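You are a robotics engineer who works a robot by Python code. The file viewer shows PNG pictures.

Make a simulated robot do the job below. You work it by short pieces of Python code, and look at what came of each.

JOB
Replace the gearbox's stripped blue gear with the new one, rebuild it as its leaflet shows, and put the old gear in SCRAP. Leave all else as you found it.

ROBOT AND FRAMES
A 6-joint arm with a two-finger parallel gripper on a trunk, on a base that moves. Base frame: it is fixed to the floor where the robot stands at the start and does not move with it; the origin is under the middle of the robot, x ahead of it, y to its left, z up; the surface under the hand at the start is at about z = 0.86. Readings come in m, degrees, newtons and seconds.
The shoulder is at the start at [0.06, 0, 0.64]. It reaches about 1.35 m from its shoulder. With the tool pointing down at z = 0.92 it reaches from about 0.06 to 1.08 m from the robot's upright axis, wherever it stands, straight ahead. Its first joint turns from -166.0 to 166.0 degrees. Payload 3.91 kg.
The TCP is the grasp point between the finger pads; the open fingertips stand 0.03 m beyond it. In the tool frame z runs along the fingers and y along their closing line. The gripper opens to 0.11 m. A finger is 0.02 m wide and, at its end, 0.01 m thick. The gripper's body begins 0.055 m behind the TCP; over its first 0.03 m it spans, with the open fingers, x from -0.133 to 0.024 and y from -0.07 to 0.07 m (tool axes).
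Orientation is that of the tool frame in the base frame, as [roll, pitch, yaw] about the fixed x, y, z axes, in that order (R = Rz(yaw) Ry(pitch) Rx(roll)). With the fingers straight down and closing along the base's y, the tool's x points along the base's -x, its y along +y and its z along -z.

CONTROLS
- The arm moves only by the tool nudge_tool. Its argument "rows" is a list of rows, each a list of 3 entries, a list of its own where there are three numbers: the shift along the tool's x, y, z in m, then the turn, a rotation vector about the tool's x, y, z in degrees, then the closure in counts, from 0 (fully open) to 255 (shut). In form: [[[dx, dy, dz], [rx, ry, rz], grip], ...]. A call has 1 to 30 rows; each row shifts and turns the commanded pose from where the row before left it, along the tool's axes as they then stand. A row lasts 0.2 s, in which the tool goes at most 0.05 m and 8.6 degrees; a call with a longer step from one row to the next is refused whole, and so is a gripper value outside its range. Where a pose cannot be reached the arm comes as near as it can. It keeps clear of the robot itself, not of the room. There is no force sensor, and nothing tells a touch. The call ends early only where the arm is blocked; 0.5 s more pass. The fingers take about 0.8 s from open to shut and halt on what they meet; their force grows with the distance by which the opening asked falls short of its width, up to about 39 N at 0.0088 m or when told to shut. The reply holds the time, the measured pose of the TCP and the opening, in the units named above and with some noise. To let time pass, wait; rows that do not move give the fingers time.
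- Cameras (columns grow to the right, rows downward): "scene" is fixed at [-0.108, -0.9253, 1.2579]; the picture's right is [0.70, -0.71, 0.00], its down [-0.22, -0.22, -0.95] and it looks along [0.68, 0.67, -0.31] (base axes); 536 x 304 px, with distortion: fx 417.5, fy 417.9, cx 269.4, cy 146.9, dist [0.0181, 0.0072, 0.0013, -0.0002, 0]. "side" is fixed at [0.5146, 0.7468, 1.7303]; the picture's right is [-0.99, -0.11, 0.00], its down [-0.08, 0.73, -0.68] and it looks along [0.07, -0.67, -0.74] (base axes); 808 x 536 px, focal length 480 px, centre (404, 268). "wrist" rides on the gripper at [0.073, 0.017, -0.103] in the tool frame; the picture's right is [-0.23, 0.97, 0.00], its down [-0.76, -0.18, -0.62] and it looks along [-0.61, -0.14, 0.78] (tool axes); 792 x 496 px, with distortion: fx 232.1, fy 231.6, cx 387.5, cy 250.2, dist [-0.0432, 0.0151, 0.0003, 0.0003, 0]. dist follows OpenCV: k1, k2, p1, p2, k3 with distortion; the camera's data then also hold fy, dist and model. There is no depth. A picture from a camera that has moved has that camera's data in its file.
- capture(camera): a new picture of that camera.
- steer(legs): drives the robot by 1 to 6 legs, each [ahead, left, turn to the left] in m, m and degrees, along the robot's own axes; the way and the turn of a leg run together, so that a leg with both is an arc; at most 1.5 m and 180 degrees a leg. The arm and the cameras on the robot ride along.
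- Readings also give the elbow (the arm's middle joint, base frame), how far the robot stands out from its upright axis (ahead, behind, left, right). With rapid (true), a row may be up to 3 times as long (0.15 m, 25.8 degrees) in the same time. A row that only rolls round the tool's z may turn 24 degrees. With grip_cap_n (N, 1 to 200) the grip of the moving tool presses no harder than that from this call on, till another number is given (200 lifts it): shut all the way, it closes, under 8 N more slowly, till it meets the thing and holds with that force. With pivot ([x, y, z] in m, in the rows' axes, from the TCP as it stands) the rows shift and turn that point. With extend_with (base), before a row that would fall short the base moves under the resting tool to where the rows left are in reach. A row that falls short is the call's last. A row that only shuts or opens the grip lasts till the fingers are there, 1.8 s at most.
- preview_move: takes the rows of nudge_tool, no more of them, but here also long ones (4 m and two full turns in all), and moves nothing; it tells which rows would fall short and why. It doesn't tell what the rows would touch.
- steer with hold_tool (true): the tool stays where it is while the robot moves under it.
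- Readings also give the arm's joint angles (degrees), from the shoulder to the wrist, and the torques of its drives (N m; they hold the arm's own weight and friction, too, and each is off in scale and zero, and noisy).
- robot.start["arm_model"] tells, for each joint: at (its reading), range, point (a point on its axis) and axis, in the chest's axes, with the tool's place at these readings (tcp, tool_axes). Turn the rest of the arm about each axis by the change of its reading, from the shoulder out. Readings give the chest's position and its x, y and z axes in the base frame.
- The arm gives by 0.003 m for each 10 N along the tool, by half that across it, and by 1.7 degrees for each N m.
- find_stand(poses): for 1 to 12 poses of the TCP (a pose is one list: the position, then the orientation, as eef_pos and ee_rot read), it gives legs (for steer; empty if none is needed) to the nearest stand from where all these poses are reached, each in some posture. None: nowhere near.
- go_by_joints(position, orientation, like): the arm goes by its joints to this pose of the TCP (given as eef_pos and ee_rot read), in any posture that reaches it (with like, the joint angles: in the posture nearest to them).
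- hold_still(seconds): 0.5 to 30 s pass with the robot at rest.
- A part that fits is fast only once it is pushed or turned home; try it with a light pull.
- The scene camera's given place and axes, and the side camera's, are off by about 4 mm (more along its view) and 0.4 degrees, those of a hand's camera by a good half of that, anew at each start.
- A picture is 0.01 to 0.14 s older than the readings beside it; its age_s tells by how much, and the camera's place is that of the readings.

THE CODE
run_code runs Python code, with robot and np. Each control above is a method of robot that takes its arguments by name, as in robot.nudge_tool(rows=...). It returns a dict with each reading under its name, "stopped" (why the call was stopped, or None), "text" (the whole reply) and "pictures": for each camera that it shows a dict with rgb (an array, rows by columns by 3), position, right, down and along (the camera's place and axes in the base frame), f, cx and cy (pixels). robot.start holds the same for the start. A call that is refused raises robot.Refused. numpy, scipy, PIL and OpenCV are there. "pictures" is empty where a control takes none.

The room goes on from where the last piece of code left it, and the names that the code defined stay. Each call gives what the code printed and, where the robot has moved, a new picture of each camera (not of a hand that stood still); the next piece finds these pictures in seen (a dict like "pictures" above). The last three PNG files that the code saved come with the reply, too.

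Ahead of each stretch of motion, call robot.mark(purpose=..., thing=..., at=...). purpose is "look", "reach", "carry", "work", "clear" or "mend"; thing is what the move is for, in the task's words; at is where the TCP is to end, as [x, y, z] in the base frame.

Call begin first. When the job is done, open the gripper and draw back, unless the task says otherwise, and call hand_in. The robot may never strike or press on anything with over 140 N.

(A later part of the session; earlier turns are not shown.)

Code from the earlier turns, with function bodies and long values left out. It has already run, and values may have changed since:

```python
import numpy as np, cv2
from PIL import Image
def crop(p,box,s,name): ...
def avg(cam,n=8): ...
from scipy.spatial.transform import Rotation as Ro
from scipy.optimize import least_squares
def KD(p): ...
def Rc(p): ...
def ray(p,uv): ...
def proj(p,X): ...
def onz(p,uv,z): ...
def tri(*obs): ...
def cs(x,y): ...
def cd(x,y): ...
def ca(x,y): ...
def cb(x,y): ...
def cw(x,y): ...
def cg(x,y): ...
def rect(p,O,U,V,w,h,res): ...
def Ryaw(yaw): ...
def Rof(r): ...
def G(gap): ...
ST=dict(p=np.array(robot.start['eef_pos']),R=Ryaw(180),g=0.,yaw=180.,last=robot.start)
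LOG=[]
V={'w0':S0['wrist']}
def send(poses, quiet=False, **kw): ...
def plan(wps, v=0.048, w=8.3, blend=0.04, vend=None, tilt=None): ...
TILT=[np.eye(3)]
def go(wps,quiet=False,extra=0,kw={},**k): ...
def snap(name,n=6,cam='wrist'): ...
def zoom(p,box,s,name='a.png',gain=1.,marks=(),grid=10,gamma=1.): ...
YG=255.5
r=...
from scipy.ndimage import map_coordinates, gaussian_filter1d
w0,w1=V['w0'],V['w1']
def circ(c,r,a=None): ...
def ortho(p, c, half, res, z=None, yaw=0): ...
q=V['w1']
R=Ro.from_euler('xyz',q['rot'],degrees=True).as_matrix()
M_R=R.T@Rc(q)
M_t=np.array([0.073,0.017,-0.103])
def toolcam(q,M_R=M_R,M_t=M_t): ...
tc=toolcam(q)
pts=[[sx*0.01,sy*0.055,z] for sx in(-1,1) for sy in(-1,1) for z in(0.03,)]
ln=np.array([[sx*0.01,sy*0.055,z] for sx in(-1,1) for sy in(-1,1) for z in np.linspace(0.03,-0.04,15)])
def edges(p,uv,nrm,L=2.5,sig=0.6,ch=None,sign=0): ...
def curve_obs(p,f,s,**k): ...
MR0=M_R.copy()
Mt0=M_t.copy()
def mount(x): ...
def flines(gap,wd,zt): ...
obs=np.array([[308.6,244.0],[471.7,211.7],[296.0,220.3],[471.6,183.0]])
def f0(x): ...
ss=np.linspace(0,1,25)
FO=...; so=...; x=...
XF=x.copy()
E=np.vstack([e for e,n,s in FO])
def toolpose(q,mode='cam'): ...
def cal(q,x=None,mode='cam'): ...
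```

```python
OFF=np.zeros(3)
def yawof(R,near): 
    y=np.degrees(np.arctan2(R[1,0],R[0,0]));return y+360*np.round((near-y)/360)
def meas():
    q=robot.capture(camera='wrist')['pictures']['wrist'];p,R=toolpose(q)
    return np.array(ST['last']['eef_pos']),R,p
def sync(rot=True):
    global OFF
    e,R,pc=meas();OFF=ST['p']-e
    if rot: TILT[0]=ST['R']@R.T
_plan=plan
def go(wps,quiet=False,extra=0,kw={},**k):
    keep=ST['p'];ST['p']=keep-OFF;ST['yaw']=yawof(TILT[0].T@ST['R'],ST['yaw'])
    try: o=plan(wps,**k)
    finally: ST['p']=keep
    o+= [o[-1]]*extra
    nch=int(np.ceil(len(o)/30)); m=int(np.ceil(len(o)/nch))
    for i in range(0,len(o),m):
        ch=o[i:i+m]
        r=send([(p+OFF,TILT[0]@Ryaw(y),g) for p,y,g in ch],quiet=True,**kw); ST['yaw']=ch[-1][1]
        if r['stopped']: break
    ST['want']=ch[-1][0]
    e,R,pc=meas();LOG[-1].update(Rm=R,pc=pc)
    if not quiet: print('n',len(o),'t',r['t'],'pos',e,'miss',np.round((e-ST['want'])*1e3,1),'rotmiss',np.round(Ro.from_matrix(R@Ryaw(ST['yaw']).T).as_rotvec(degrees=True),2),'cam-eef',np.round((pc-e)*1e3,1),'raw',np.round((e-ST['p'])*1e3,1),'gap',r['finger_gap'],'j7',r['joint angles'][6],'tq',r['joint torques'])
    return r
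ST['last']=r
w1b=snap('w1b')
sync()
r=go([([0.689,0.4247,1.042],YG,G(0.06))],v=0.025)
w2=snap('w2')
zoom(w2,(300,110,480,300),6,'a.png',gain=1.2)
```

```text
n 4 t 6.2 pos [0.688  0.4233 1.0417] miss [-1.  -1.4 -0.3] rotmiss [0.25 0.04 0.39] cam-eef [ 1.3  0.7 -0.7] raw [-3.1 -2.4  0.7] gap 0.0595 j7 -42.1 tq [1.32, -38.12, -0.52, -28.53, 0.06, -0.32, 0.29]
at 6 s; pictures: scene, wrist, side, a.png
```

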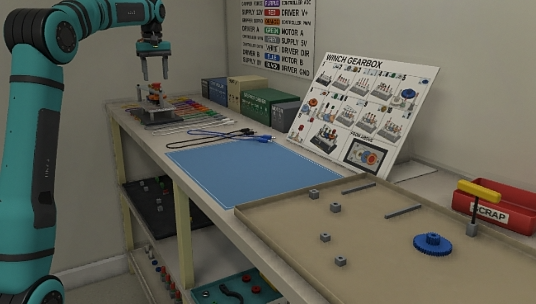

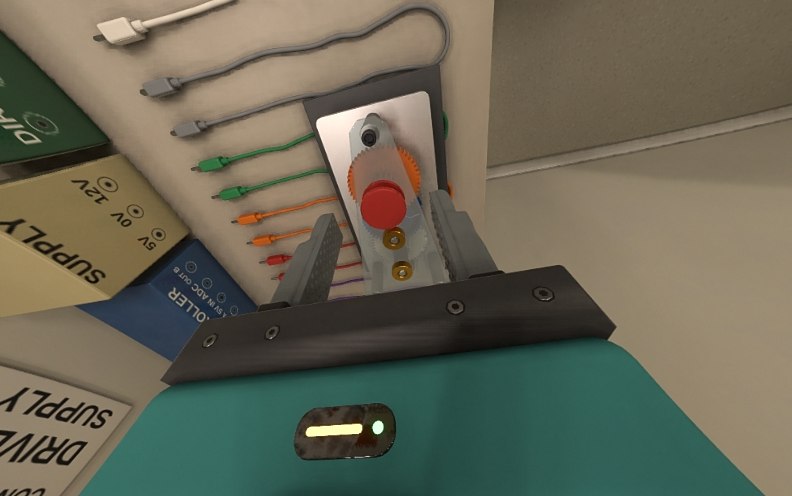

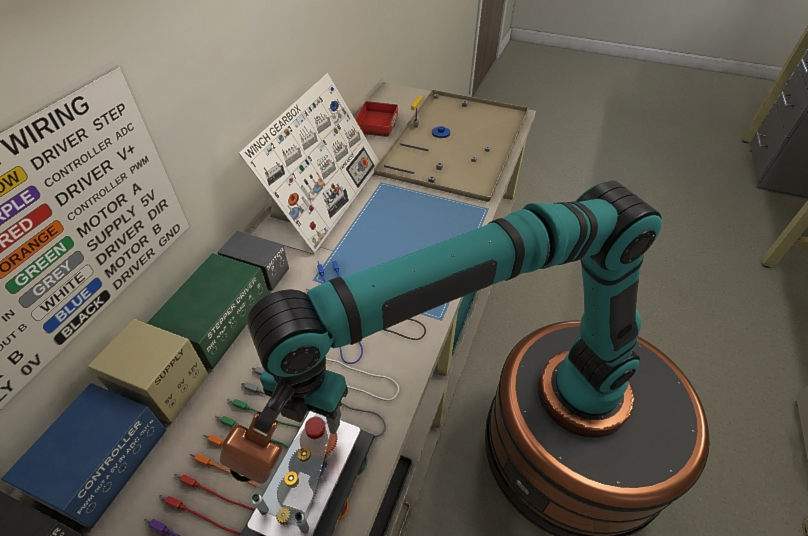

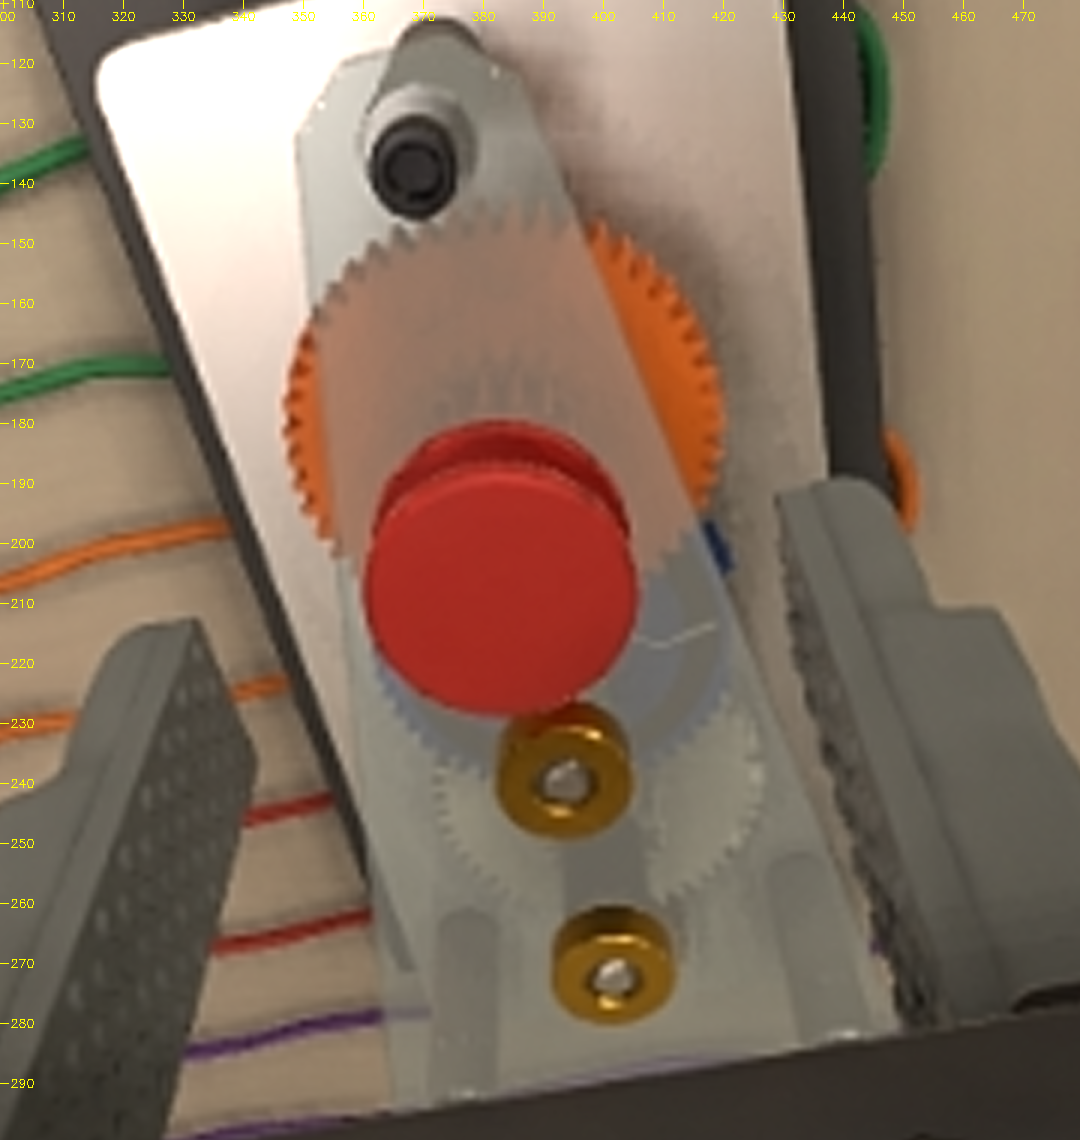

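```python
def gray(q):
    if 'g' not in q: q['g']=q['f32'].astype(np.float32).mean(2)
    return q['g']
def handmask(q,held=0):
    m=np.full((496,792),255,np.uint8)
    cv2.fillPoly(m,[np.array([[60,496],[150,380],[195,305],[585,248],[625,330],[780,496]])],0)
    t=toolcam(q,*mount(XF));g=q.get('gap',0.11)/2
    for sy in(-1,1):
        P=[[sx*0.014,sy*y,z] for sx in(-1,1) for y,z in((g-.002,.032),(g+.014,.032),(g+.024,.01),(g+.03,-.04),(g-.002,-.04))]
        cv2.fillConvexPoly(m,cv2.convexHull(proj(t,P).astype(np.int32)),0)
    if held:
        P=[[sx*held,sy*held,z] for sx in(-1,1) for sy in(-1,1) for z in(-.03,.05)]
        cv2.fillConvexPoly(m,cv2.convexHull(proj(t,P).astype(np.int32)),0)
    return m
def rays(p,UV):
    K,D=KD(p);x=cv2.undistortPointsIter(np.array(UV,float).reshape(-1,1,2),K,D,None,None,(3,30,1e-9))[:,0]
    d=np.c_[x,np.ones(len(x))]@Rc(p).T;return d/np.linalg.norm(d,axis=1)[:,None]
def pj(p,X):
    Y=(X-p['position'])@Rc(p);x=Y[...,:2]/Y[...,2:];r2=(x**2).sum(-1,keepdims=True);k=p['dist']
    xx,yy=x[...,:1],x[...,1:]
    xd=x*(1+k[0]*r2+k[1]*r2*r2)+np.concatenate([2*k[2]*xx*yy+k[3]*(r2+2*xx*xx),k[2]*(r2+2*yy*yy)+2*k[3]*xx*yy],-1)
    return xd*[p['f'],p['fy']]+[p['cx'],p['cy']]
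def samp(img,uv): 
    sh=uv.shape[:-1];u=uv.reshape(-1,sh[-1],2).astype(np.float32)
    return cv2.remap(img,u[...,0],u[...,1],cv2.INTER_CUBIC).reshape(sh+img.shape[2:])
def match(qa,qb,h=5,zs=np.arange(0.85,1.06,0.003),thr=0.9,n=500,ma=None,mb=None,S=4):
    A,B=cal(qa),cal(qb);ga,gb=gray(qa),gray(qb)
    ma=cv2.erode(handmask(qa) if ma is None else ma,np.ones((2*h+3,)*2));mb=cv2.erode(handmask(qb) if mb is None else mb,np.ones((2*h+3,)*2))
    ma[:h+S+2]=ma[-h-S-2:]=0;ma[:,:h+S+2]=ma[:,-h-S-2:]=0
    pts=cv2.goodFeaturesToTrack(ga,n,0.004,6,mask=ma,blockSize=5)[:,0]
    t=np.arange(-h,h+1);gx=np.stack(np.meshgrid(t,t),-1).astype(float);t2=np.arange(-h-S,h+S+1);gx2=np.stack(np.meshgrid(t2,t2),-1).astype(float)
    out=[]
    for u in pts:
        T=samp(ga,u+gx);d=rays(A,(u+gx2).reshape(-1,2)).reshape(len(t2),len(t2),3)
        if d[...,2].max()>-0.2: continue
        X=A['position']+d[None]*((zs[:,None,None]-A['position'][2])/d[None,...,2])[...,None]
        UV=pj(B,X);c=UV[:,h+S,h+S];ok=(c[:,0]>12)&(c[:,0]<780)&(c[:,1]>12)&(c[:,1]<484)
        best=(-1,)
        W=samp(gb,UV)
        for k in np.where(ok)[0]:
            if not mb[int(c[k,1]),int(c[k,0])]: continue
            R_=cv2.matchTemplate(W[k],T,cv2.TM_CCOEFF_NORMED);j=np.unravel_index(R_.argmax(),R_.shape)
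            sc_=R_[j]-0.002*np.hypot(j[0]-S,j[1]-S)
            if sc_>best[0]: best=(sc_,k,j)
        if best[0]<thr-0.06: continue
        _,k,j=best;o=np.array([j[1]-S,j[0]-S],float)
        def warp(o):
            d=rays(A,(u+o+gx).reshape(-1,2)).reshape(len(t),len(t),3);return pj(B,A['position']+d*((zs[k]-A['position'][2])/d[...,2])[...,None])
        Tn=(T-T.mean())/T.std();gy_,gx_=np.gradient(Tn);J=np.c_[gx_.ravel(),gy_.ravel()];ev=np.linalg.eigvalsh(J.T@J)
        if ev[0]<0.12*ev[1]: continue
        for it in range(8):
            w=samp(gb,warp(o));w=(w-w.mean())/(w.std()+1e-6);o-=0.8*np.linalg.lstsq(J,(w-Tn).ravel(),rcond=None)[0]
        ncc=(w*Tn).mean()
        if ncc>thr and np.abs(o).max()<S+1: out.append(np.r_[u,warp(o)[h,h],ncc])
    return np.array(out).reshape(-1,5)
def epi(A,B,m):
    da,db=rays(A,m[:,:2]),rays(B,m[:,2:4]);b=B['position']-A['position'];b=b/np.linalg.norm(b)
    num=(np.cross(da,db)@b);den=np.sqrt((np.cross(b,da)**2).sum(1)+(np.cross(b,db)**2).sum(1))
    return num/den*232
MM={}
for a,b in(('w1b','w2'),('w0','w1b'),('w0','w2')):
    m=match(V[a],V[b],thr=0.93 if a!='w0' else 0.88);MM[a,b]=m
    for mode in('cam','eef'):
        e=epi(cal(V[a],mode=mode),cal(V[b],mode=mode),m);print(a,b,len(m),mode,np.round(np.percentile(e,[10,25,50,75,90]),2))
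im=[]
for (a,b),m in MM.items():
    im.append(np.hstack([zoom(V[a],(0,0,792,400),1,None,marks=[x[None] for x in m[:,:2]],grid=0),zoom(V[b],(0,0,792,400),1,None,marks=[x[None] for x in m[:,2:4]],grid=0)]))
Image.fromarray(np.vstack(im)).save('a.png')
```

```text
w1b w2 94 cam [-0.52 -0.4  -0.32 -0.18  0.09]
w1b w2 94 eef [-0.41  0.08  0.26  0.33  0.43]
w0 w1b 8 cam [0.72 1.06 1.27 1.67 2.18]
w0 w1b 8 eef [0.09 0.51 0.76 1.17 1.6 ]
w0 w2 5 cam [-1.49  1.87  1.89  2.07  2.65]
w0 w2 5 eef [-3.35  0.38  0.58  0.75  1.18]
at 6 s; pictures: a.png
```

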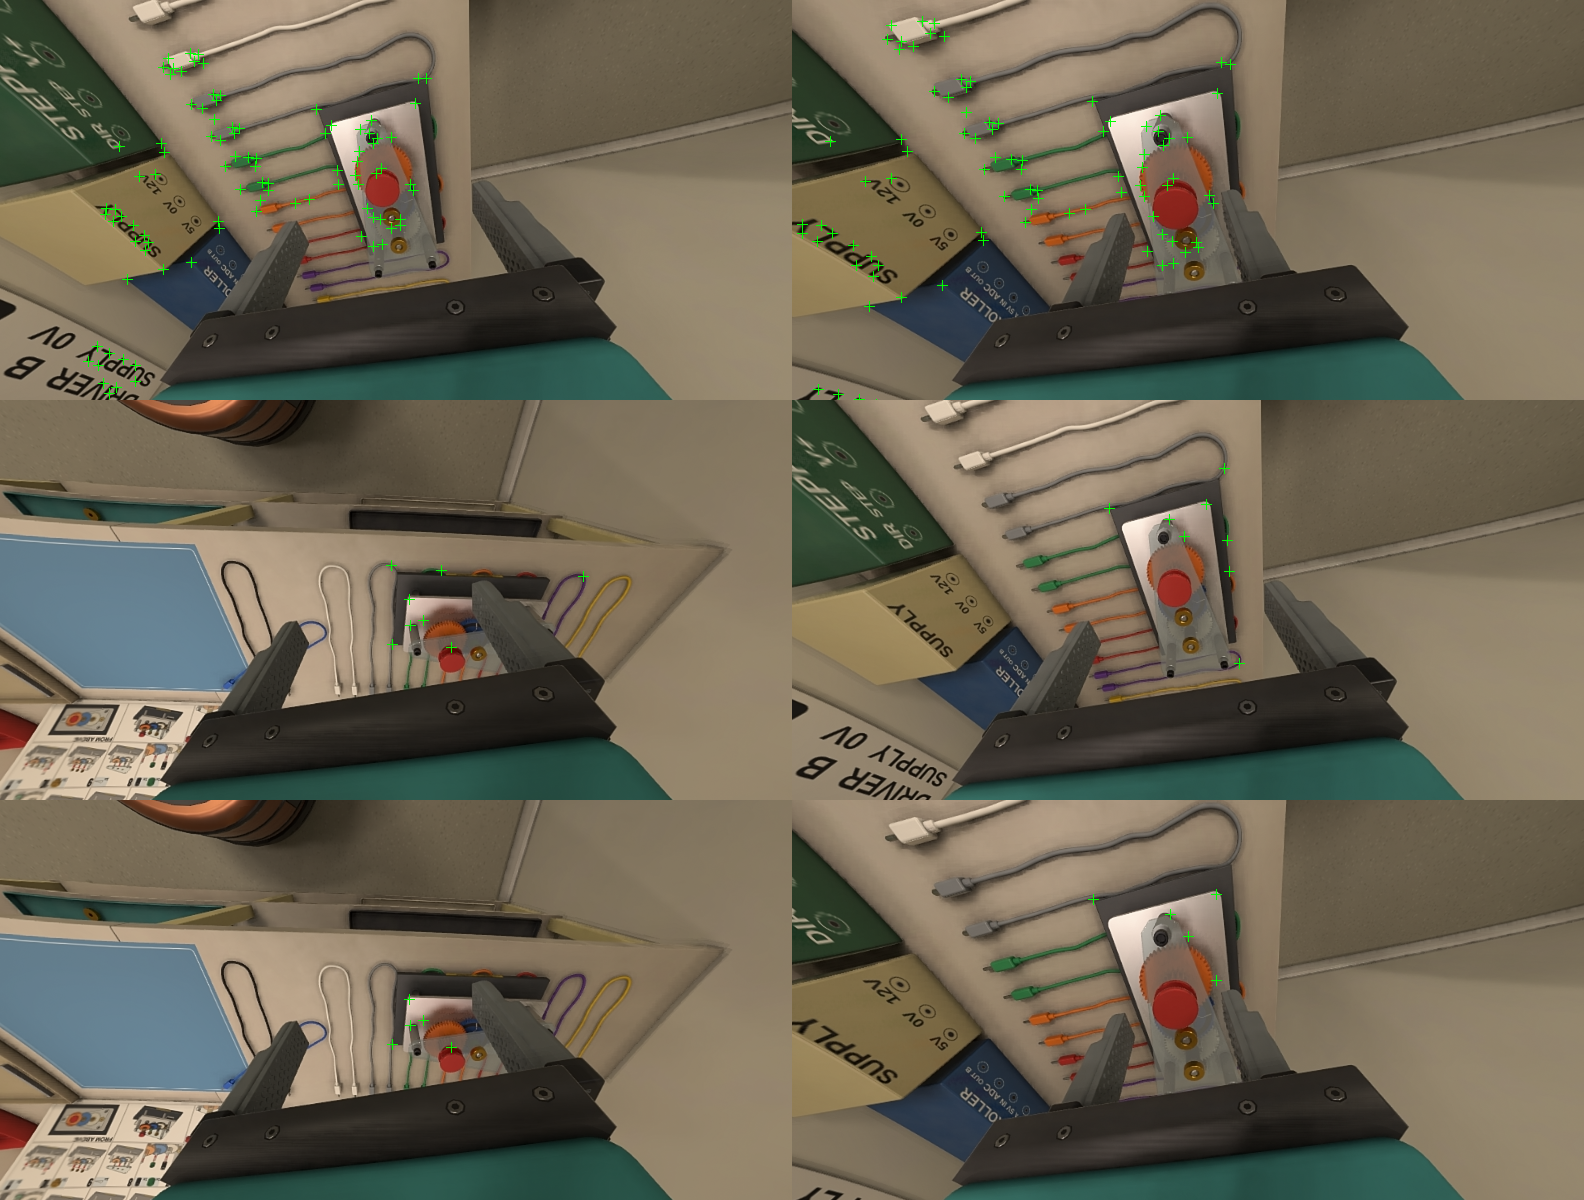

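```python
import scipy.sparse as sp, scipy.sparse.linalg as spl, time
PAR={'mount':XF[:6].copy(),'fing':XF[6:].copy()}
PRI={'mount':(np.zeros(6),np.r_[[.004]*3,[.003]*3]),'fing':(np.array([.0097,.03]),np.array([.001,.0003]))}
def addview(n,sp_=0.0006):
    q=V[n];pc,R=toolpose(q);q['p0']=(pc+q['eef'])/2;q['R0']=R;PAR['v:'+n]=np.zeros(6);PRI['v:'+n]=(np.zeros(6),np.r_[[.0012]*3,[sp_]*3]);q['name']=n
def tp(n):
    q=V[n];x=PAR['v:'+n];return q['p0']+x[3:],Ro.from_rotvec(x[:3]).as_matrix()@q['R0']
def cam(n):
    q=V[n];p,R=tp(n);mr,mt=mount(PAR['mount']);t=dict(q);t['position']=p+R@mt;M=R@mr;t['right'],t['down'],t['along']=M.T;t['M']=M;return t
_Rc=Rc
def Rc(p): return p['M'] if 'M' in p else _Rc(p)
def cal(q,x=None,mode=None): return cam(q['name'])
BL={}
def solve(free=None,it=6,verb=True,cov=False,blocks=None):
    bl={k:b for k,b in BL.items() if (free is None or any(x in free for x in b[0])) and (blocks is None or blocks(k))}
    keys=sorted({k for b in bl.values() for k in b[0] if free is None or k in free});o={};N=0
    for k in keys:o[k]=N;N+=len(PAR[k])
    for _ in range(it):
        I,J,Vv,Rr=[],[],[],[];m=0
        for name,(ks,f,diag) in bl.items():
            r=f();w=1/np.sqrt(1+(r/1.5)**2)
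            for k in ks:
                if k not in o: continue
                if diag and k==diag[0]:
                    PAR[k]+=1e-6;d=(f()-r)/1e-6;PAR[k]-=1e-6
                    I.append(m+np.arange(len(r)));J.append(o[k]+diag[1]);Vv.append(d*w)
                else:
                    for i in range(len(PAR[k])):
                        PAR[k][i]+=1e-6;d=(f()-r)/1e-6;PAR[k][i]-=1e-6
                        I.append(m+np.arange(len(r)));J.append(np.full(len(r),o[k]+i));Vv.append(d*w)
            Rr.append(r*w);m+=len(r)
        for k in keys:
            mu,s=PRI[k];n=len(PAR[k]);I.append(m+np.arange(n));J.append(o[k]+np.arange(n));Vv.append(np.ones(n)/s);Rr.append((PAR[k]-mu)/s);m+=n
        A=sp.csr_matrix((np.concatenate(Vv),(np.concatenate(I),np.concatenate(J))),shape=(m,N));r=np.concatenate(Rr)
        H=(A.T@A).tocsc();dx=-spl.spsolve(H,A.T@r)
        for k in keys:PAR[k]+=dx[o[k]:o[k]+len(PAR[k])]
    if verb: print('rms',np.sqrt((r**2).mean()).round(3),'N',N,'m',m)
    if cov:
        C=np.sqrt(np.diag(np.linalg.inv(H.toarray())));return {k:C[o[k]:o[k]+len(PAR[k])] for k in keys}
ANC={}
def anchor(n,mask=None,h=5,num=400):
    ma=cv2.erode(handmask(V[n]) if mask is None else mask,np.ones((2*h+3,)*2));ma[:12]=ma[-12:]=0;ma[:,:12]=ma[:,-12:]=0
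    ga=gray(V[n]);pts=cv2.goodFeaturesToTrack(ga,num,0.003,6,mask=ma,blockSize=5)[:,0].astype(float)
    t=np.arange(-h,h+1);gx=np.stack(np.meshgrid(t,t),-1).astype(float);keep=[]
    d=rays(cam(n),pts)
    for u,dd in zip(pts,d):
        T=samp(ga,u+gx);gy_,gx_=np.gradient(T);J=np.c_[gx_.ravel(),gy_.ravel()];ev=np.linalg.eigvalsh(J.T@J);keep.append(ev[0]>0.12*ev[1] and dd[2]<-0.3)
    pts=pts[keep];ANC[n]=dict(U=pts,seen=np.zeros(len(pts),int));PAR['z:'+n]=np.full(len(pts),0.87);PRI['z:'+n]=(np.full(len(pts),0.9),np.full(len(pts),0.3))
def apts(n):
    A=cam(n);d=rays(A,ANC[n]['U']);return A['position']+d*((PAR['z:'+n]-A['position'][2])/d[:,2])[:,None]
def link(a,b,thr=0.92,h=5,S=3,mb=None,zs0=np.arange(0.85,1.02,0.003),sig=0.2,known=False):
    A,B=cam(a),cam(b);ga,gb=gray(V[a]),gray(V[b]);an=ANC[a]
    mb=cv2.erode(V[b].get('mask',handmask(V[b])) if mb is None else mb,np.ones((2*h+1,)*2))
    t=np.arange(-h,h+1);gx=np.stack(np.meshgrid(t,t),-1).astype(float);t2=np.arange(-h-S,h+S+1);gx2=np.stack(np.meshgrid(t2,t2),-1).astype(float)
    idx,uv=[],[]
    for i,u in enumerate(an['U']):
        if an['seen'][i]<0 or (known and not an['seen'][i]): continue
        zs=PAR['z:'+a][i:i+1] if an['seen'][i] else zs0
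        T=samp(ga,u+gx);d=rays(A,(u+gx2).reshape(-1,2)).reshape(len(t2),len(t2),3)
        X=A['position']+d[None]*((zs[:,None,None]-A['position'][2])/d[None,...,2])[...,None]
        Y=(X[:,h+S,h+S]-B['position'])@B['M']
        UV=pj(B,X);c=UV[:,h+S,h+S];ok=(c[:,0]>12)&(c[:,0]<780)&(c[:,1]>12)&(c[:,1]<484)&(Y[:,2]>0.3*np.linalg.norm(Y,axis=1))
        if not ok.any(): continue
        best=(-1,);W=samp(gb,np.clip(UV,-50,900))
        for k in np.where(ok)[0]:
            if not mb[int(c[k,1]),int(c[k,0])]: continue
            R_=cv2.matchTemplate(W[k],T,cv2.TM_CCOEFF_NORMED);j=np.unravel_index(R_.argmax(),R_.shape);s_=R_[j]-0.004*np.hypot(j[0]-S,j[1]-S)
            if s_>best[0]: best=(s_,k,j)
        if best[0]<thr-0.1: continue
        _,k,j=best;o=np.array([j[1]-S,j[0]-S],float)
        def warp(o):
            d=rays(A,(u+o+gx).reshape(-1,2)).reshape(len(t),len(t),3);return pj(B,A['position']+d*((zs[k]-A['position'][2])/d[...,2])[...,None])
        Tn=(T-T.mean())/T.std();gy_,gx_=np.gradient(Tn);Ji=np.linalg.pinv(np.c_[gx_.ravel(),gy_.ravel()])
        for it in range(7):
            w=samp(gb,warp(o));w=(w-w.mean())/(w.std()+1e-6);o-=0.8*Ji@(w-Tn).ravel()
        if (w*Tn).mean()>thr and np.abs(o).max()<S+1:
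            idx.append(i);uv.append(warp(o)[h,h])
            if not an['seen'][i]: PAR['z:'+a][i]=zs[k]
            if not known: an['seen'][i]+=1
    idx=np.array(idx,int);uv=np.array(uv)
    if len(idx): BL['m',a,b]=(['mount','v:'+a,'v:'+b,'z:'+a],lambda:((pj(cam(b),apts(a)[idx])-uv)/sig).ravel(),('z:'+a,np.repeat(idx,2)))
    return len(idx)
def addfing(n,gap=None,which=range(6)):
    gap=V[n].get('gap',0.1099) if gap is None else gap
    def tcam(): 
        t=dict(V[n]);mr,mt=mount(PAR['mount']);t['position']=mt;t['M']=mr;return t
    s=np.linspace(0,1,10);L=flines(gap,*PAR['fing']);O={i:curve_obs(tcam(),lambda s:L[i][0]+s[:,None]*(L[i][1]-L[i][0]),s,L=1.5) for i in which}
    def f():
        L=flines(gap,*PAR['fing']);t=tcam()
        return np.concatenate([((pj(t,L[i][0]+s[:,None]*(L[i][1]-L[i][0]))-e)*nn).sum(1)*(st>3)/0.35 for i,(e,nn,st) in O.items()])
    BL['f',n]=(['mount','fing'],f,None)
CUR={}
def defcirc(name,c,r,sig=(.003,.003,.005,.002)):
    PAR['c:'+name]=np.r_[c,r].astype(float);PRI['c:'+name]=(np.r_[c,r].astype(float),np.array(sig))
    CUR[name]=(['c:'+name],lambda s:circ(PAR['c:'+name][:3],PAR['c:'+name][3],s))
OBS={}
def obs(name,v,s=None,arc=None,n=24,sig=0.3,L=2.,minst=3,**k):
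    ks,f=CUR[name]
    if s is None:
        c=cam(v)['position']-f(np.linspace(0,6.28,12)).mean(0);a0=np.arctan2(c[1],c[0])
        s=a0+np.radians(np.linspace(*(arc or (0,360-360/n)),n))
    e,nn,st=curve_obs(cam(v),f,s,L=L,**k);ok=st>minst;s,e,nn=s[ok],e[ok],nn[ok];OBS[name,v]=e
    if len(s): BL['c',name,v]=(['mount','v:'+v]+ks,lambda:((pj(cam(v),f(s))-e)*nn).sum(1)/sig,None)
def show(v,box,s,name='a.png',curves=(),gain=1.2,gamma=1.,pts=True):
    mk=[(e,(0,255,0)) if len(e)>8 else (np.vstack([e]*9),(0,255,0)) for (c,vv),e in OBS.items() if vv==v and len(e) and pts]
    for c in curves:
        X=CUR[c][1](np.linspace(0,6.283,60)) if isinstance(c,str) else c
        mk.append((pj(cam(v),X),(255,0,255)))
    return zoom(V[v],box,s,name,gain=gain,marks=mk,gamma=gamma)
for n in('w0','w1b','w2'): addview(n)
addfing('w1b');addfing('w0');addfing('w2',which=[0,1,2,4])
t0=time.time()
anchor('w1b');print(link('w1b','w2'));solve();print(link('w1b','w0',thr=.85,sig=.4));solve()
for k in PAR:
    if k[0]!='z':print(k,PAR[k]*1000)
print(time.time()-t0)
for n,a,b,c in [('shaft2',(477.9,254.3),(391.0,217.8),(393.7,239.3)),('drum',(451.9,263.2),(382.1,190.0),(382.8,208.3)),('scrC',(416.7,252.3),(371.2,138.2),(368.3,138.3))]:
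    print(n,tri((cam('w0'),a),(cam('w1b'),b),(cam('w2'),c)))
```

```text
87
rms 0.493 N 220 m 554
6
rms 0.509 N 226 m 572
mount [-1.5606  2.2947  0.6448 -1.9371  2.1582  4.7596]
fing [ 9.6737 29.9515]
v:w0 [ 0.5524 -0.3117  0.5678  0.0885  0.6837  0.2721]
v:w1b [ 0.2816 -0.3719 -0.4932 -0.2766 -0.1937 -0.5334]
v:w2 [-0.6276  0.5936  0.2825  0.1881 -0.49    0.2554]
2.810109853744507
shaft2 (array([0.6999, 0.463 , 0.9818]), [0.0006, 0.0006, 0.0002])
drum (array([0.6893, 0.4243, 1.0008]), [0.0003, 0.0001, 0.0002])
scrC (array([0.679 , 0.3845, 0.9806]), [0.0011, 0.0006, 0.0005])
at 6 s; pictures: none, as the robot has not moved
```

```python
c1=cam('w1b')
defcirc('drum',[0.6893,0.4243,1.0008],0.015)
defcirc('b2',[0.6999,0.463,0.9818],0.009)
defcirc('b1',onz(c1,(398.3,246.0),0.9818),0.009)
defcirc('sC',[0.679,0.3845,0.9806],0.005)
defcirc('sA',onz(c1,(378,274.0),0.9806),0.005)
defcirc('sB',onz(c1,(432,265.3),0.9806),0.005)
for it in range(3):
    for v in('w0','w1b','w2'):
        obs('drum',v,n=40,L=1.5)
        obs('b2',v,arc=(75,285),L=1.5);obs('sC',v,arc=(80,280),n=14,L=1.5)
        if v!='w0':obs('b1',v,arc=(75,285),L=1.5)
    obs('sA','w1b',arc=(80,280),n=12,L=1.5);obs('sB','w1b',arc=(80,280),n=12,L=1.5)
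    BL['eq']=(['c:sA','c:sB','c:sC','c:b1','c:b2'],lambda:np.r_[PAR['c:sA'][2:]-PAR['c:sC'][2:],PAR['c:sB'][2:]-PAR['c:sC'][2:],PAR['c:b1'][2:]-PAR['c:b2'][2:]]/0.0001,None)
    C=solve(cov=True)
for k in PAR:
    if k[0]!='z':print(k,np.round(PAR[k]*1000,2),np.round(C[k]*1000,2))
cs_=['drum','b1','b2','sA','sB','sC']
show('w2',(345,115,430,285),8,'a.png',cs_);show('w1b',(355,120,445,285),8,'b.png',cs_);show('w0',(400,235,500,285),12,'c.png',cs_)
```

```text
rms 0.526 N 250 m 851
rms 0.537 N 250 m 900
rms 0.536 N 250 m 900
mount [-2.04  5.07  0.06 -2.2   2.05  4.51] [0.97 1.62 1.22 0.18 0.2  0.33]
fing [ 9.66 29.93] [0.04 0.3 ]
v:w0 [ 0.47 -0.14  0.68  0.32  0.99 -0.2 ] [1.1  1.14 1.15 0.53 0.4  0.46]
v:w1b [-0.11 -0.36 -0.51 -0.4  -0.32 -0.42] [0.86 0.87 0.85 0.37 0.36 0.4 ]
v:w2 [-0.7   0.82  0.31 -0.02 -0.9   0.72] [0.86 0.87 0.85 0.38 0.36 0.4 ]
c:drum [690.04 425.39 998.29  16.11] [0.46 0.41 0.85 0.07]
c:b2 [700.32 463.83 981.35   9.78] [0.49 0.51 0.93 0.07]
c:b1 [710.43 502.03 981.34   9.8 ] [0.53 0.65 0.93 0.08]
c:sC [679.25 384.64 979.13   4.82] [0.45 0.36 0.94 0.06]
c:sA [755.26 532.78 979.13   4.78] [0.7  0.82 0.95 0.1 ]
c:sB [686.64 550.75 979.13   4.78] [0.51 0.89 0.95 0.1 ]
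at 6 s; pictures: a.png, b.png, c.png
```

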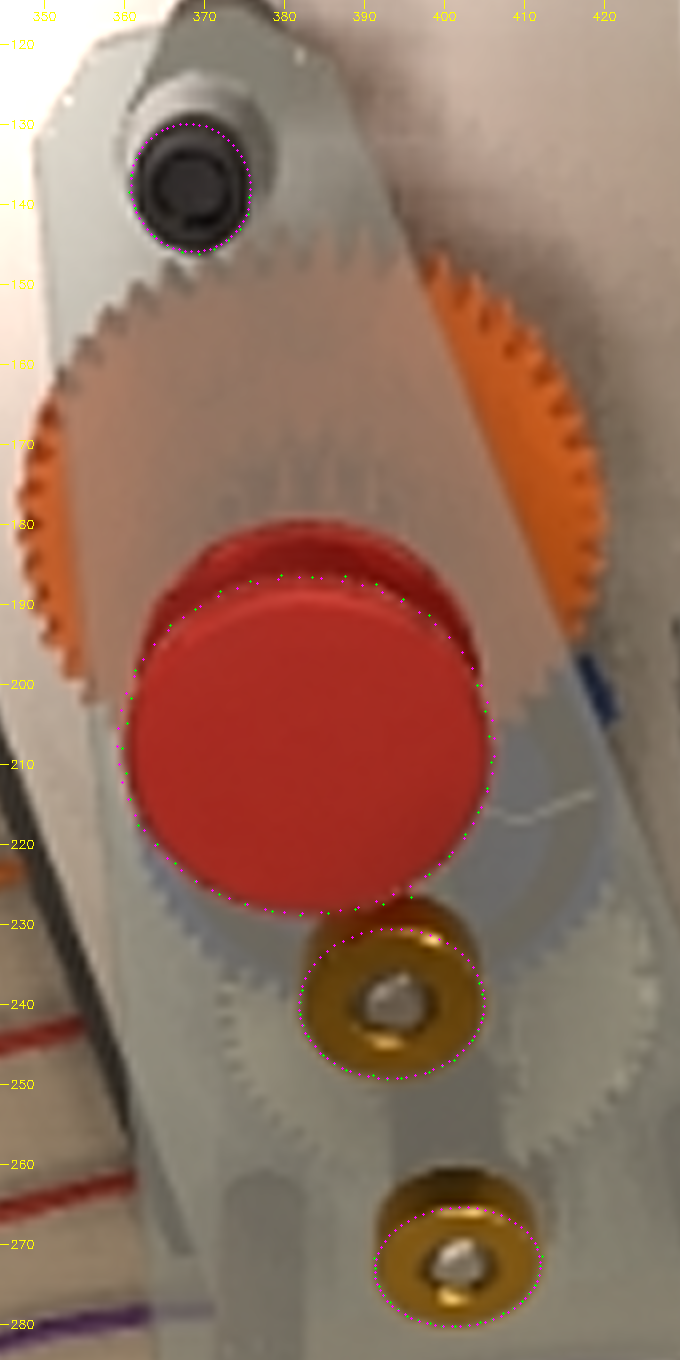

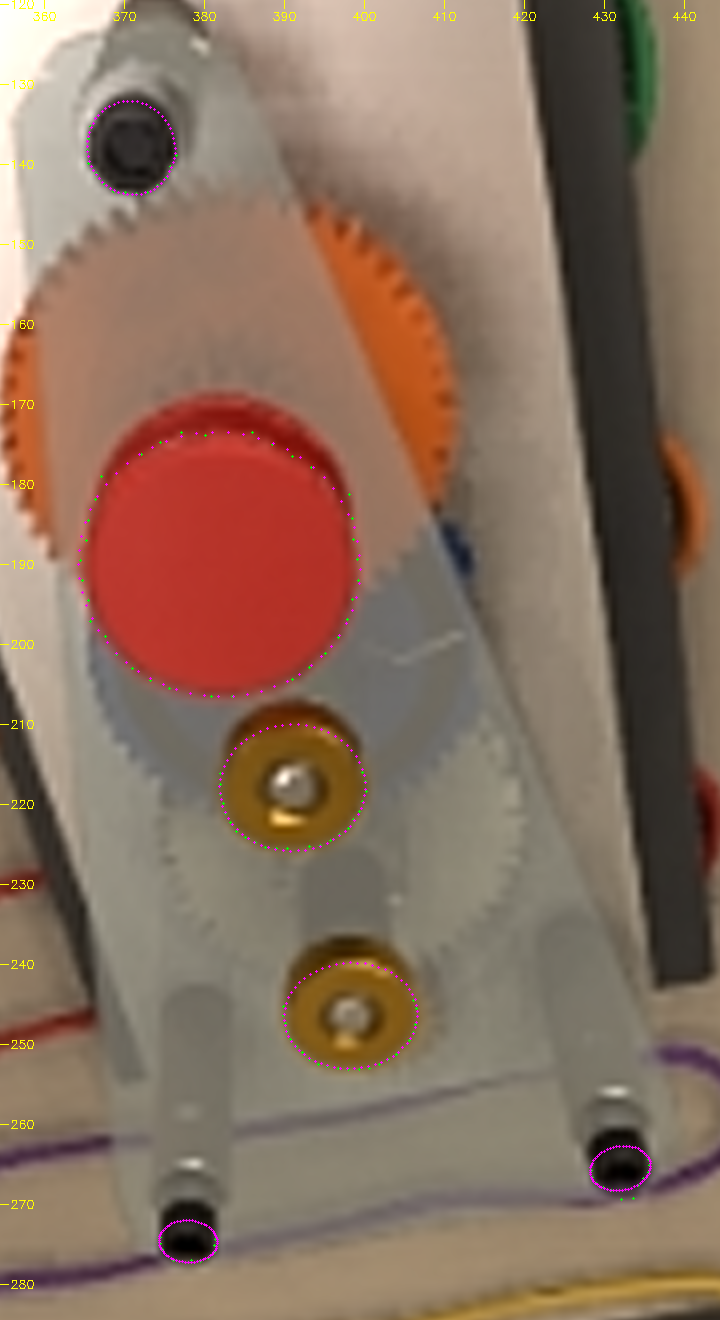

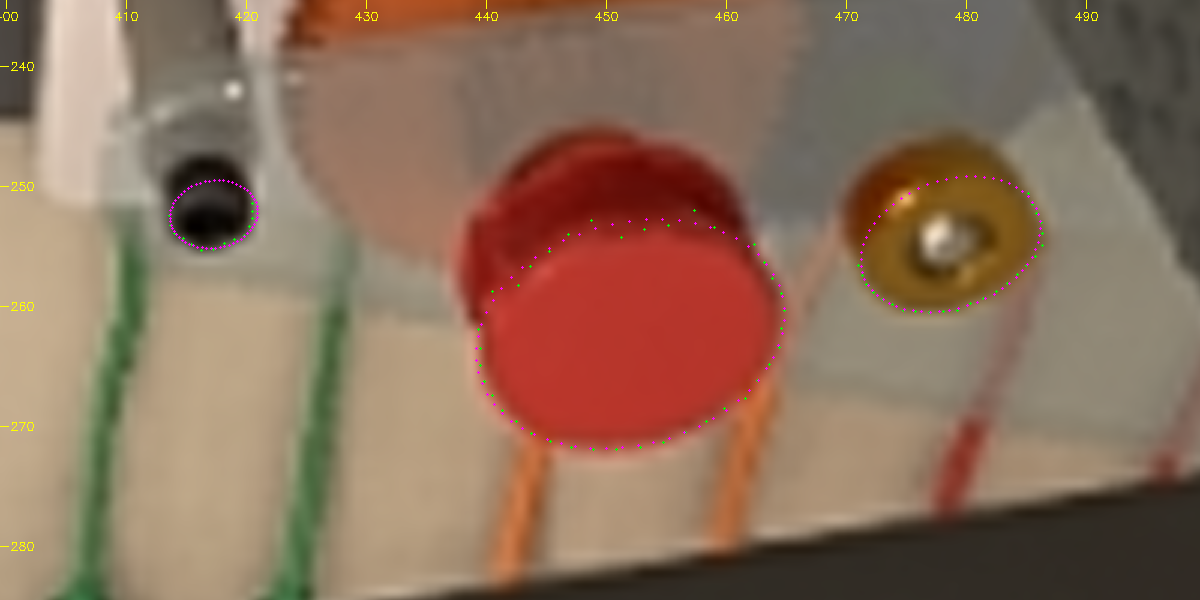

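```python
def vsync(n):
    global OFF
    OFF=V[n]['cmd']-tp(n)[0]
vsync('w2');TILT[0]=Ro.from_rotvec([0,0.2,0],degrees=True).as_matrix();print(OFF,tp('w2')[0])
DRUM=PAR['c:drum'][:3].copy()
r=go([([DRUM[0],DRUM[1],1.012],YG,G(0.046))],v=0.015)
def look(n,refs=(),verb=True,mask=None,free=None,**k):
    q=snap(n);addview(n)
    if mask is not None:q['mask']=mask
    c=[link(a,n,known=True,**k) for a in refs]
    if sum(c): solve(free=['v:'+n],verb=False)
    p,R=tp(n)
    if verb: print(n,c,'vis',np.round(p*1000,1),'miss',np.round((p-ST['want'])*1e3,1),'corr',np.round(PAR['v:'+n]*1e3,1),'rot',np.round(Ro.from_matrix(R@Ryaw(ST['yaw']).T).as_rotvec(degrees=True),2),'raw',np.round((p-ST['p'])*1e3,1))
    return q
look('w3',['w1b'])
zoom(V['w3'],(300,120,480,300),6,'a.png',gain=1.2)
```

```text
[ 0.0025  0.0029 -0.0011] [0.6886 0.4228 1.0421]
n 4 t 7.8 pos [0.6898 0.4271 1.012 ] miss [-0.2  1.7  0. ] rotmiss [ 0.02  0.19 -0.  ] cam-eef [ 0.5 -1.   0. ] raw [-2.7 -1.2  1.1] gap 0.046 j7 -41.4 tq [2.2, -38.05, 0.32, -28.03, 0.07, -0.5, 0.32]
w3 [50] vis [ 690.2  426.  1012.8] miss [0.1 0.6 0.8] corr [ 0.8 -0.7 -1.7  0.1 -0.6  0.8] rot [ 0.07  0.15 -0.1 ] raw [-2.3 -2.3  1.8]
at 8 s; pictures: scene, wrist, side, a.png
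```

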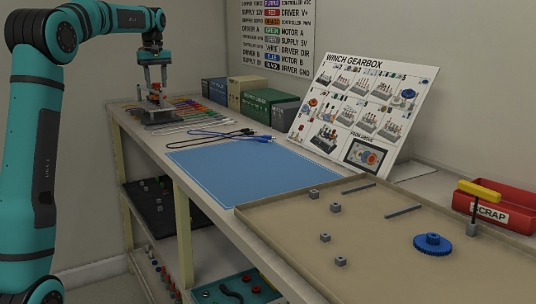

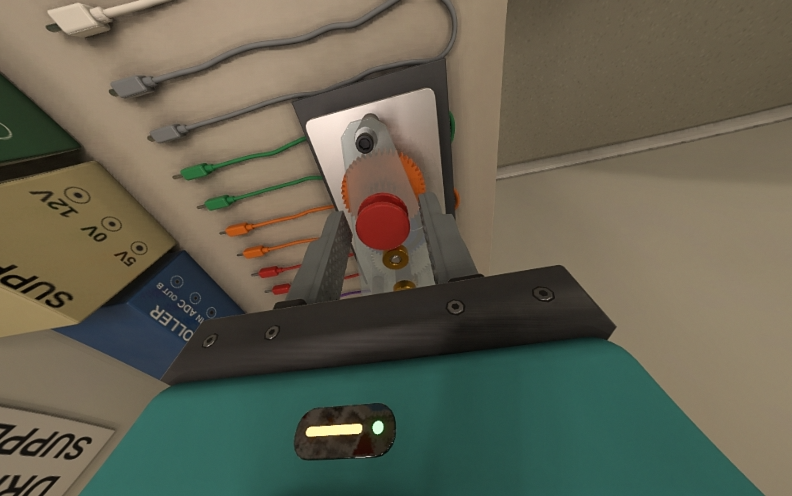

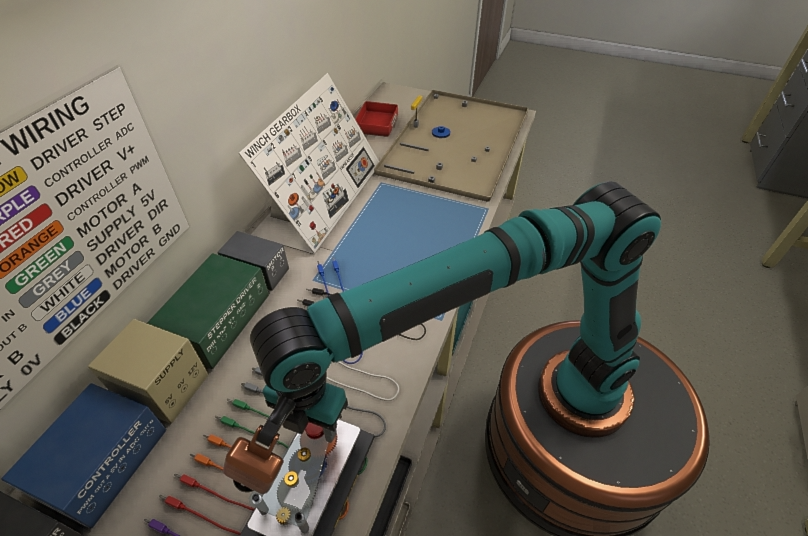

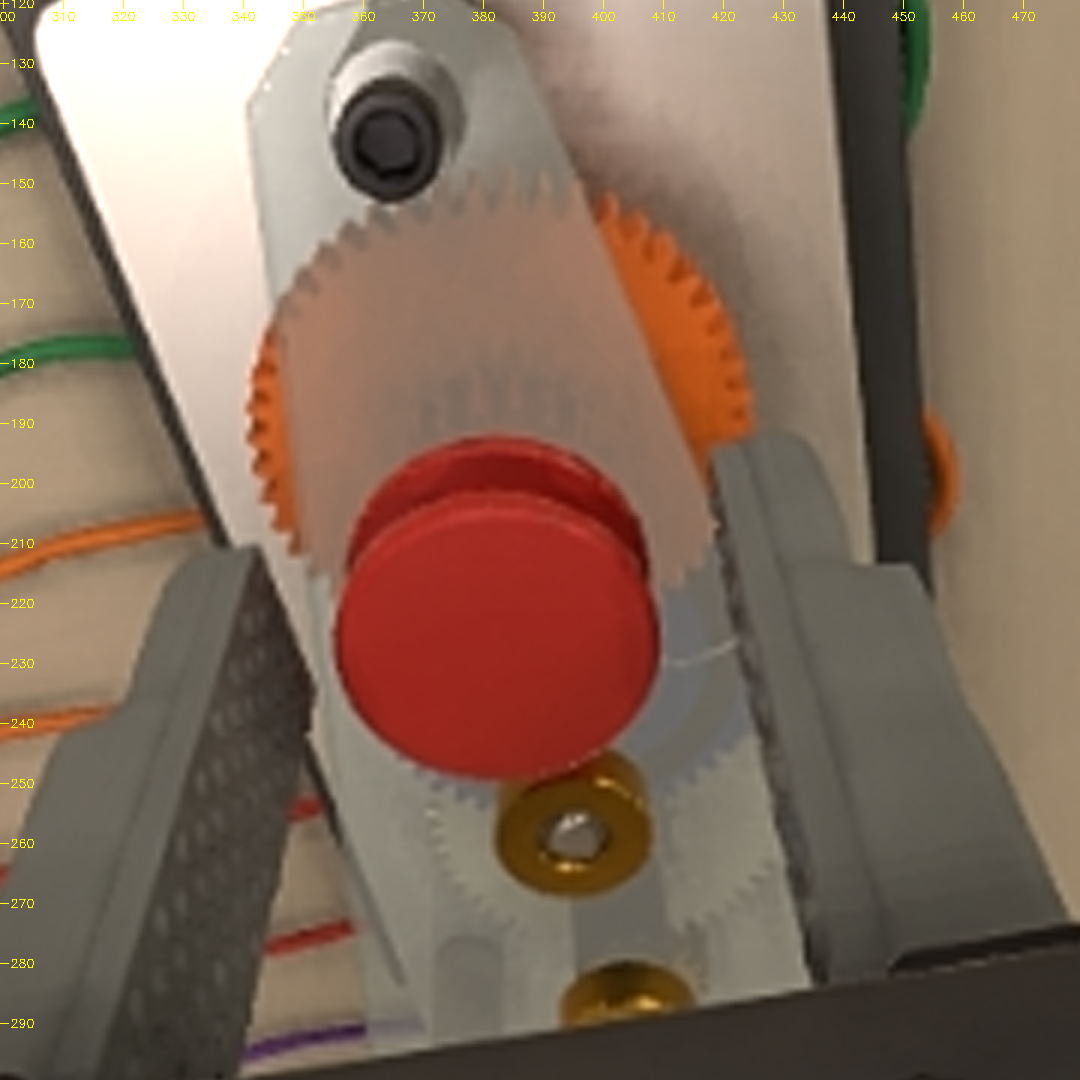

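```python
anchor('w2');print(link('w2','w1b'),link('w2','w3'),link('w1b','w3'))
addfing('w3',which=[0,1,2,4])
obs('b2','w3',arc=(75,285),L=1.5);obs('sC','w3',arc=(80,280),n=14,L=1.5)
del BL['c','drum','w0']
for it in range(2):
    for v in('w1b','w2','w3'): obs('drum',v,arc=(80,280),n=24,L=1.5)
    solve()
for k in PAR:
    if k[0]!='z':print(k,np.round(PAR[k]*1000,2))
def grip(g,**kw):
    r=send([(ST['p'],ST['R'],g)],quiet=True,**kw);print('grip',g,'gap',r['finger_gap'],'t',r['t'],r['eef_pos'],r['joint torques']);return r
grip(255)
look('w4',['w1b','w2'])
REC={'drum':dict(p=tp('w4')[0],R=tp('w4')[1],gap=ST['last']['finger_gap'])}
robot.mark(purpose='work',thing='red drum (pull off its shaft)',at=[DRUM[0],DRUM[1],1.04])
r=go([([DRUM[0],DRUM[1],1.024],YG,255)],v=0.004)
look('w5',['w1b','w2'])
Image.fromarray(np.hstack([zoom(V[k],(320,130,450,300),6,None,gain=1.2) for k in('w4','w5')])).save('a.png')
```

```text
119 120 53
rms 0.521 N 457 m 1726
rms 0.519 N 457 m 1726
mount [-0.46  3.63  2.79 -2.15  2.52  4.76]
fing [ 9.66 29.91]
v:w0 [ 0.6   0.2   1.16  0.12  1.56 -0.42]
v:w1b [-0.29 -0.65 -0.15 -0.56 -0.32 -0.74]
v:w2 [-0.84  0.67  0.93 -0.01 -0.92  0.47]
c:drum [690.18 425.94 998.18  15.72]
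c:b2 [700.43 463.92 981.03   9.76]
c:b1 [710.65 502.16 981.02   9.8 ]
c:sC [679.14 384.74 979.02   4.82]
c:sA [755.52 532.73 979.02   4.78]
c:sB [686.93 550.73 979.02   4.78]
v:w3 [ 0.83  0.15 -1.09  0.32 -0.57  0.79]
grip 255 gap 0.0305 t 8.7 [0.6899, 0.4269, 1.0116] [1.57, -36.52, -0.05, -27.6, 0.01, -0.18, 0.29]
w4 [48, 113] vis [ 690.4  425.8 1012.4] miss [0.3 0.4 0.4] corr [ 0.9  0.1 -0.9  0.2 -0.6  0.8] rot [-0.03  0.29 -0.06] raw [-2.1 -2.6  1.5]
n 5 t 10.0 pos [0.6911 0.4262 1.0227] miss [ 1.1  0.8 -1.3] rotmiss [-0.17  0.26 -0.03] cam-eef [ 1.4 -0.1  0.8] raw [-1.4 -2.1 -0.2] gap 0.0305 j7 -41.4 tq [1.98, -37.08, -0.11, -29.11, -0.07, -0.27, 0.26]
w5 [55, 123] vis [ 690.4  426.1 1023.6] miss [ 0.4  0.7 -0.4] corr [ 2.   2.  -0.3 -1.4 -0.   0.5] rot [-0.06  0.37 -0.05] raw [-2.1 -2.2  0.7]
at 10 s; pictures: scene, wrist, side, a.png
```

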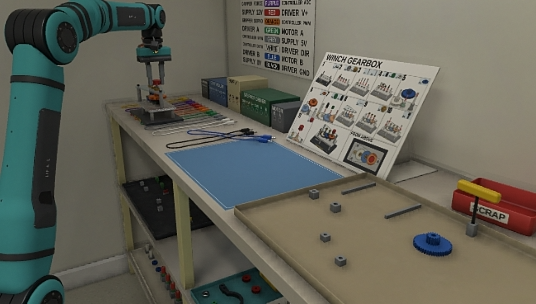

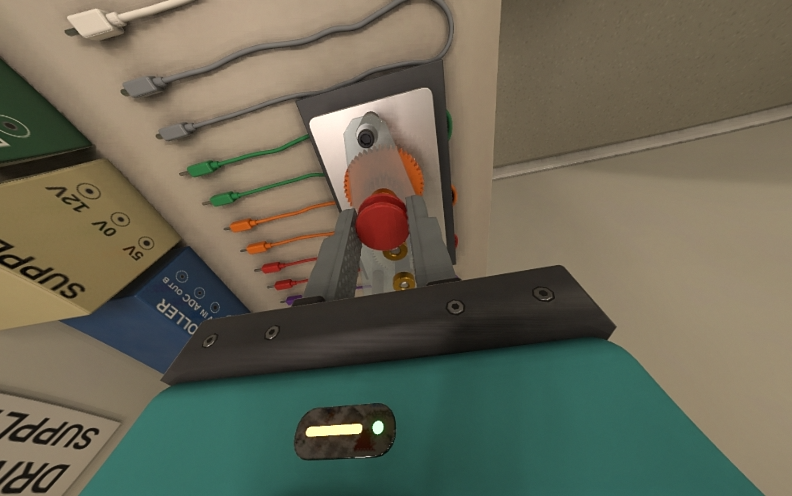

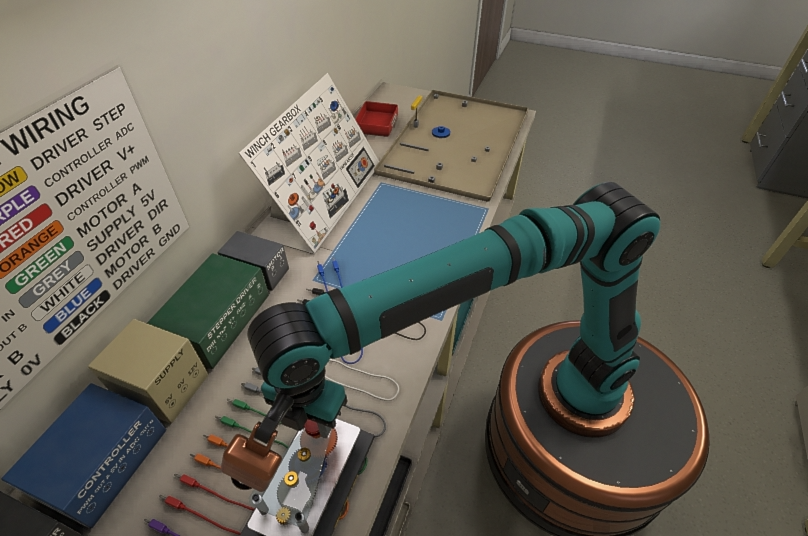

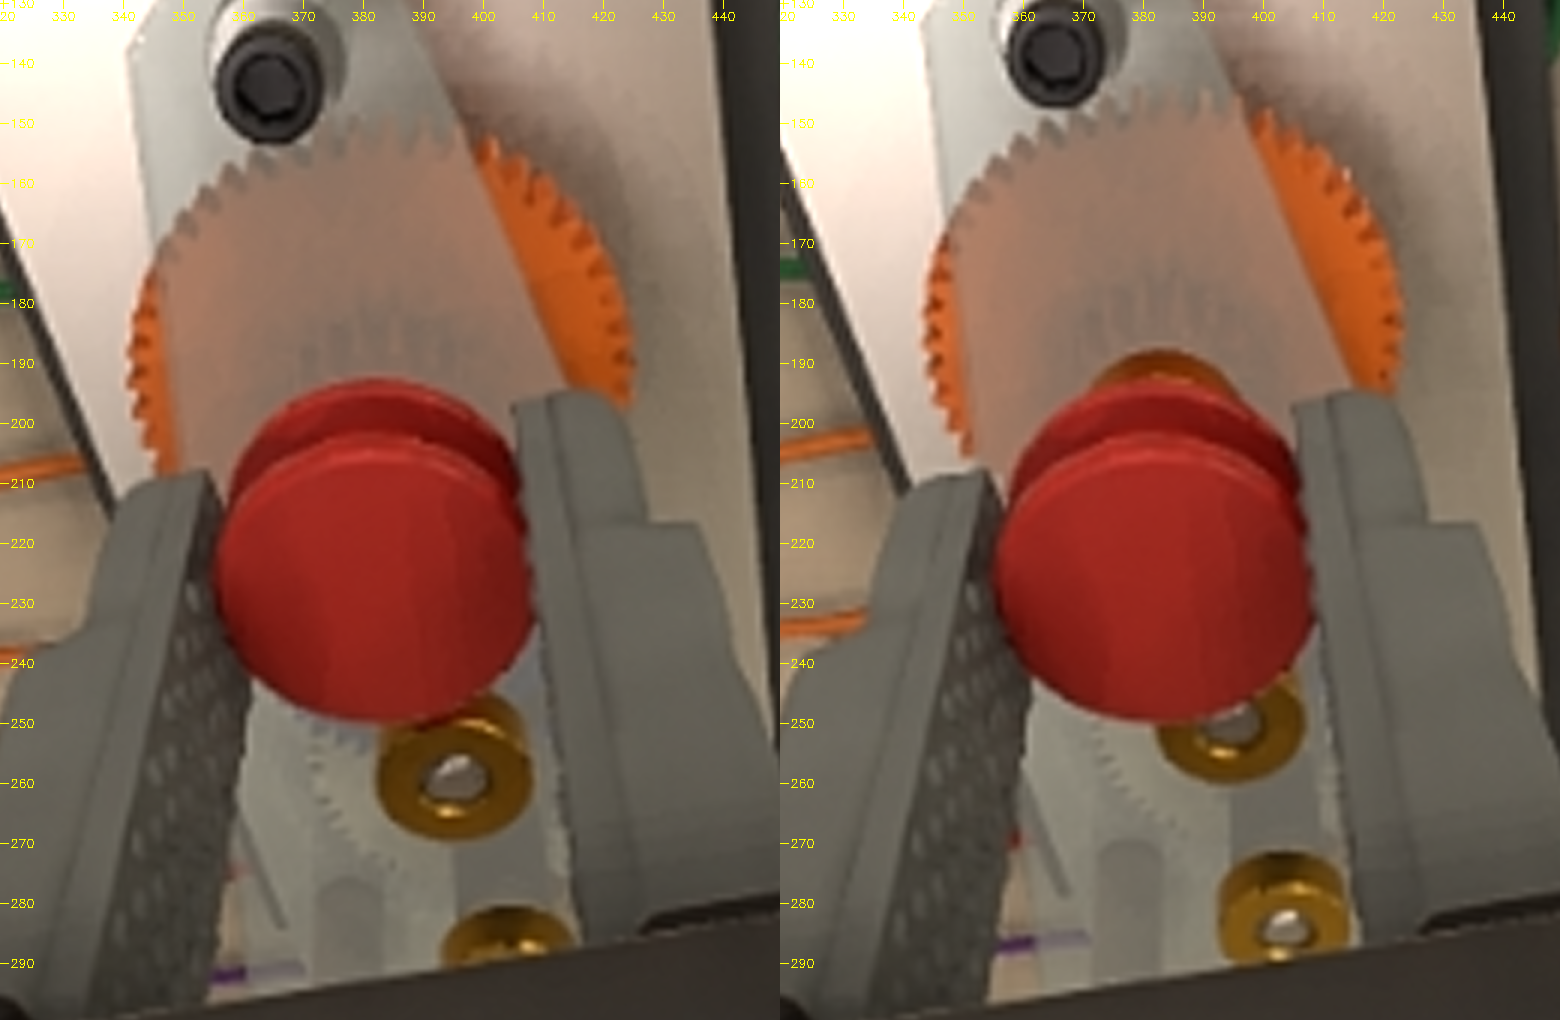

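```python
robot.mark(purpose='carry',thing='red drum',at=[0.62,-0.2,0.89])
r=go([([DRUM[0],DRUM[1],1.045],YG,255,0.01),([DRUM[0]-0.0,DRUM[1]+0.0,1.085],YG,255,0.025)])
look('w6',['w1b','w2'])
zoom(V['w6'],(335,105,435,225),10,'a.png',gain=1.2)
s1=avg('side',4);zoom(s1,(270,390,370,470),12,'b.png',gain=1.1)
s2=avg('scene',4);zoom(s2,(130,50,190,130),12,'c.png',gain=1.6)
```

```text
n 5 t 11.5 pos [0.6902 0.4274 1.0836] miss [ 0.2  2.  -1.4] rotmiss [-0.08  0.33 -0.05] cam-eef [-0.3  0.5  0.3] raw [-2.3 -0.9 -0.3] gap 0.0305 j7 -41.3 tq [1.38, -38.07, -0.2, -28.21, -0.01, -0.19, 0.35]
w6 [70, 114] vis [ 689.2  426.5 1083.3] miss [-0.8  1.1 -1.7] corr [ 0.3 -0.3 -0.  -0.8 -1.2 -0.5] rot [-0.06  0.31 -0.05] raw [-3.3 -1.9 -0.7]
at 11 s; pictures: scene, wrist, side, a.png, b.png, c.png
```

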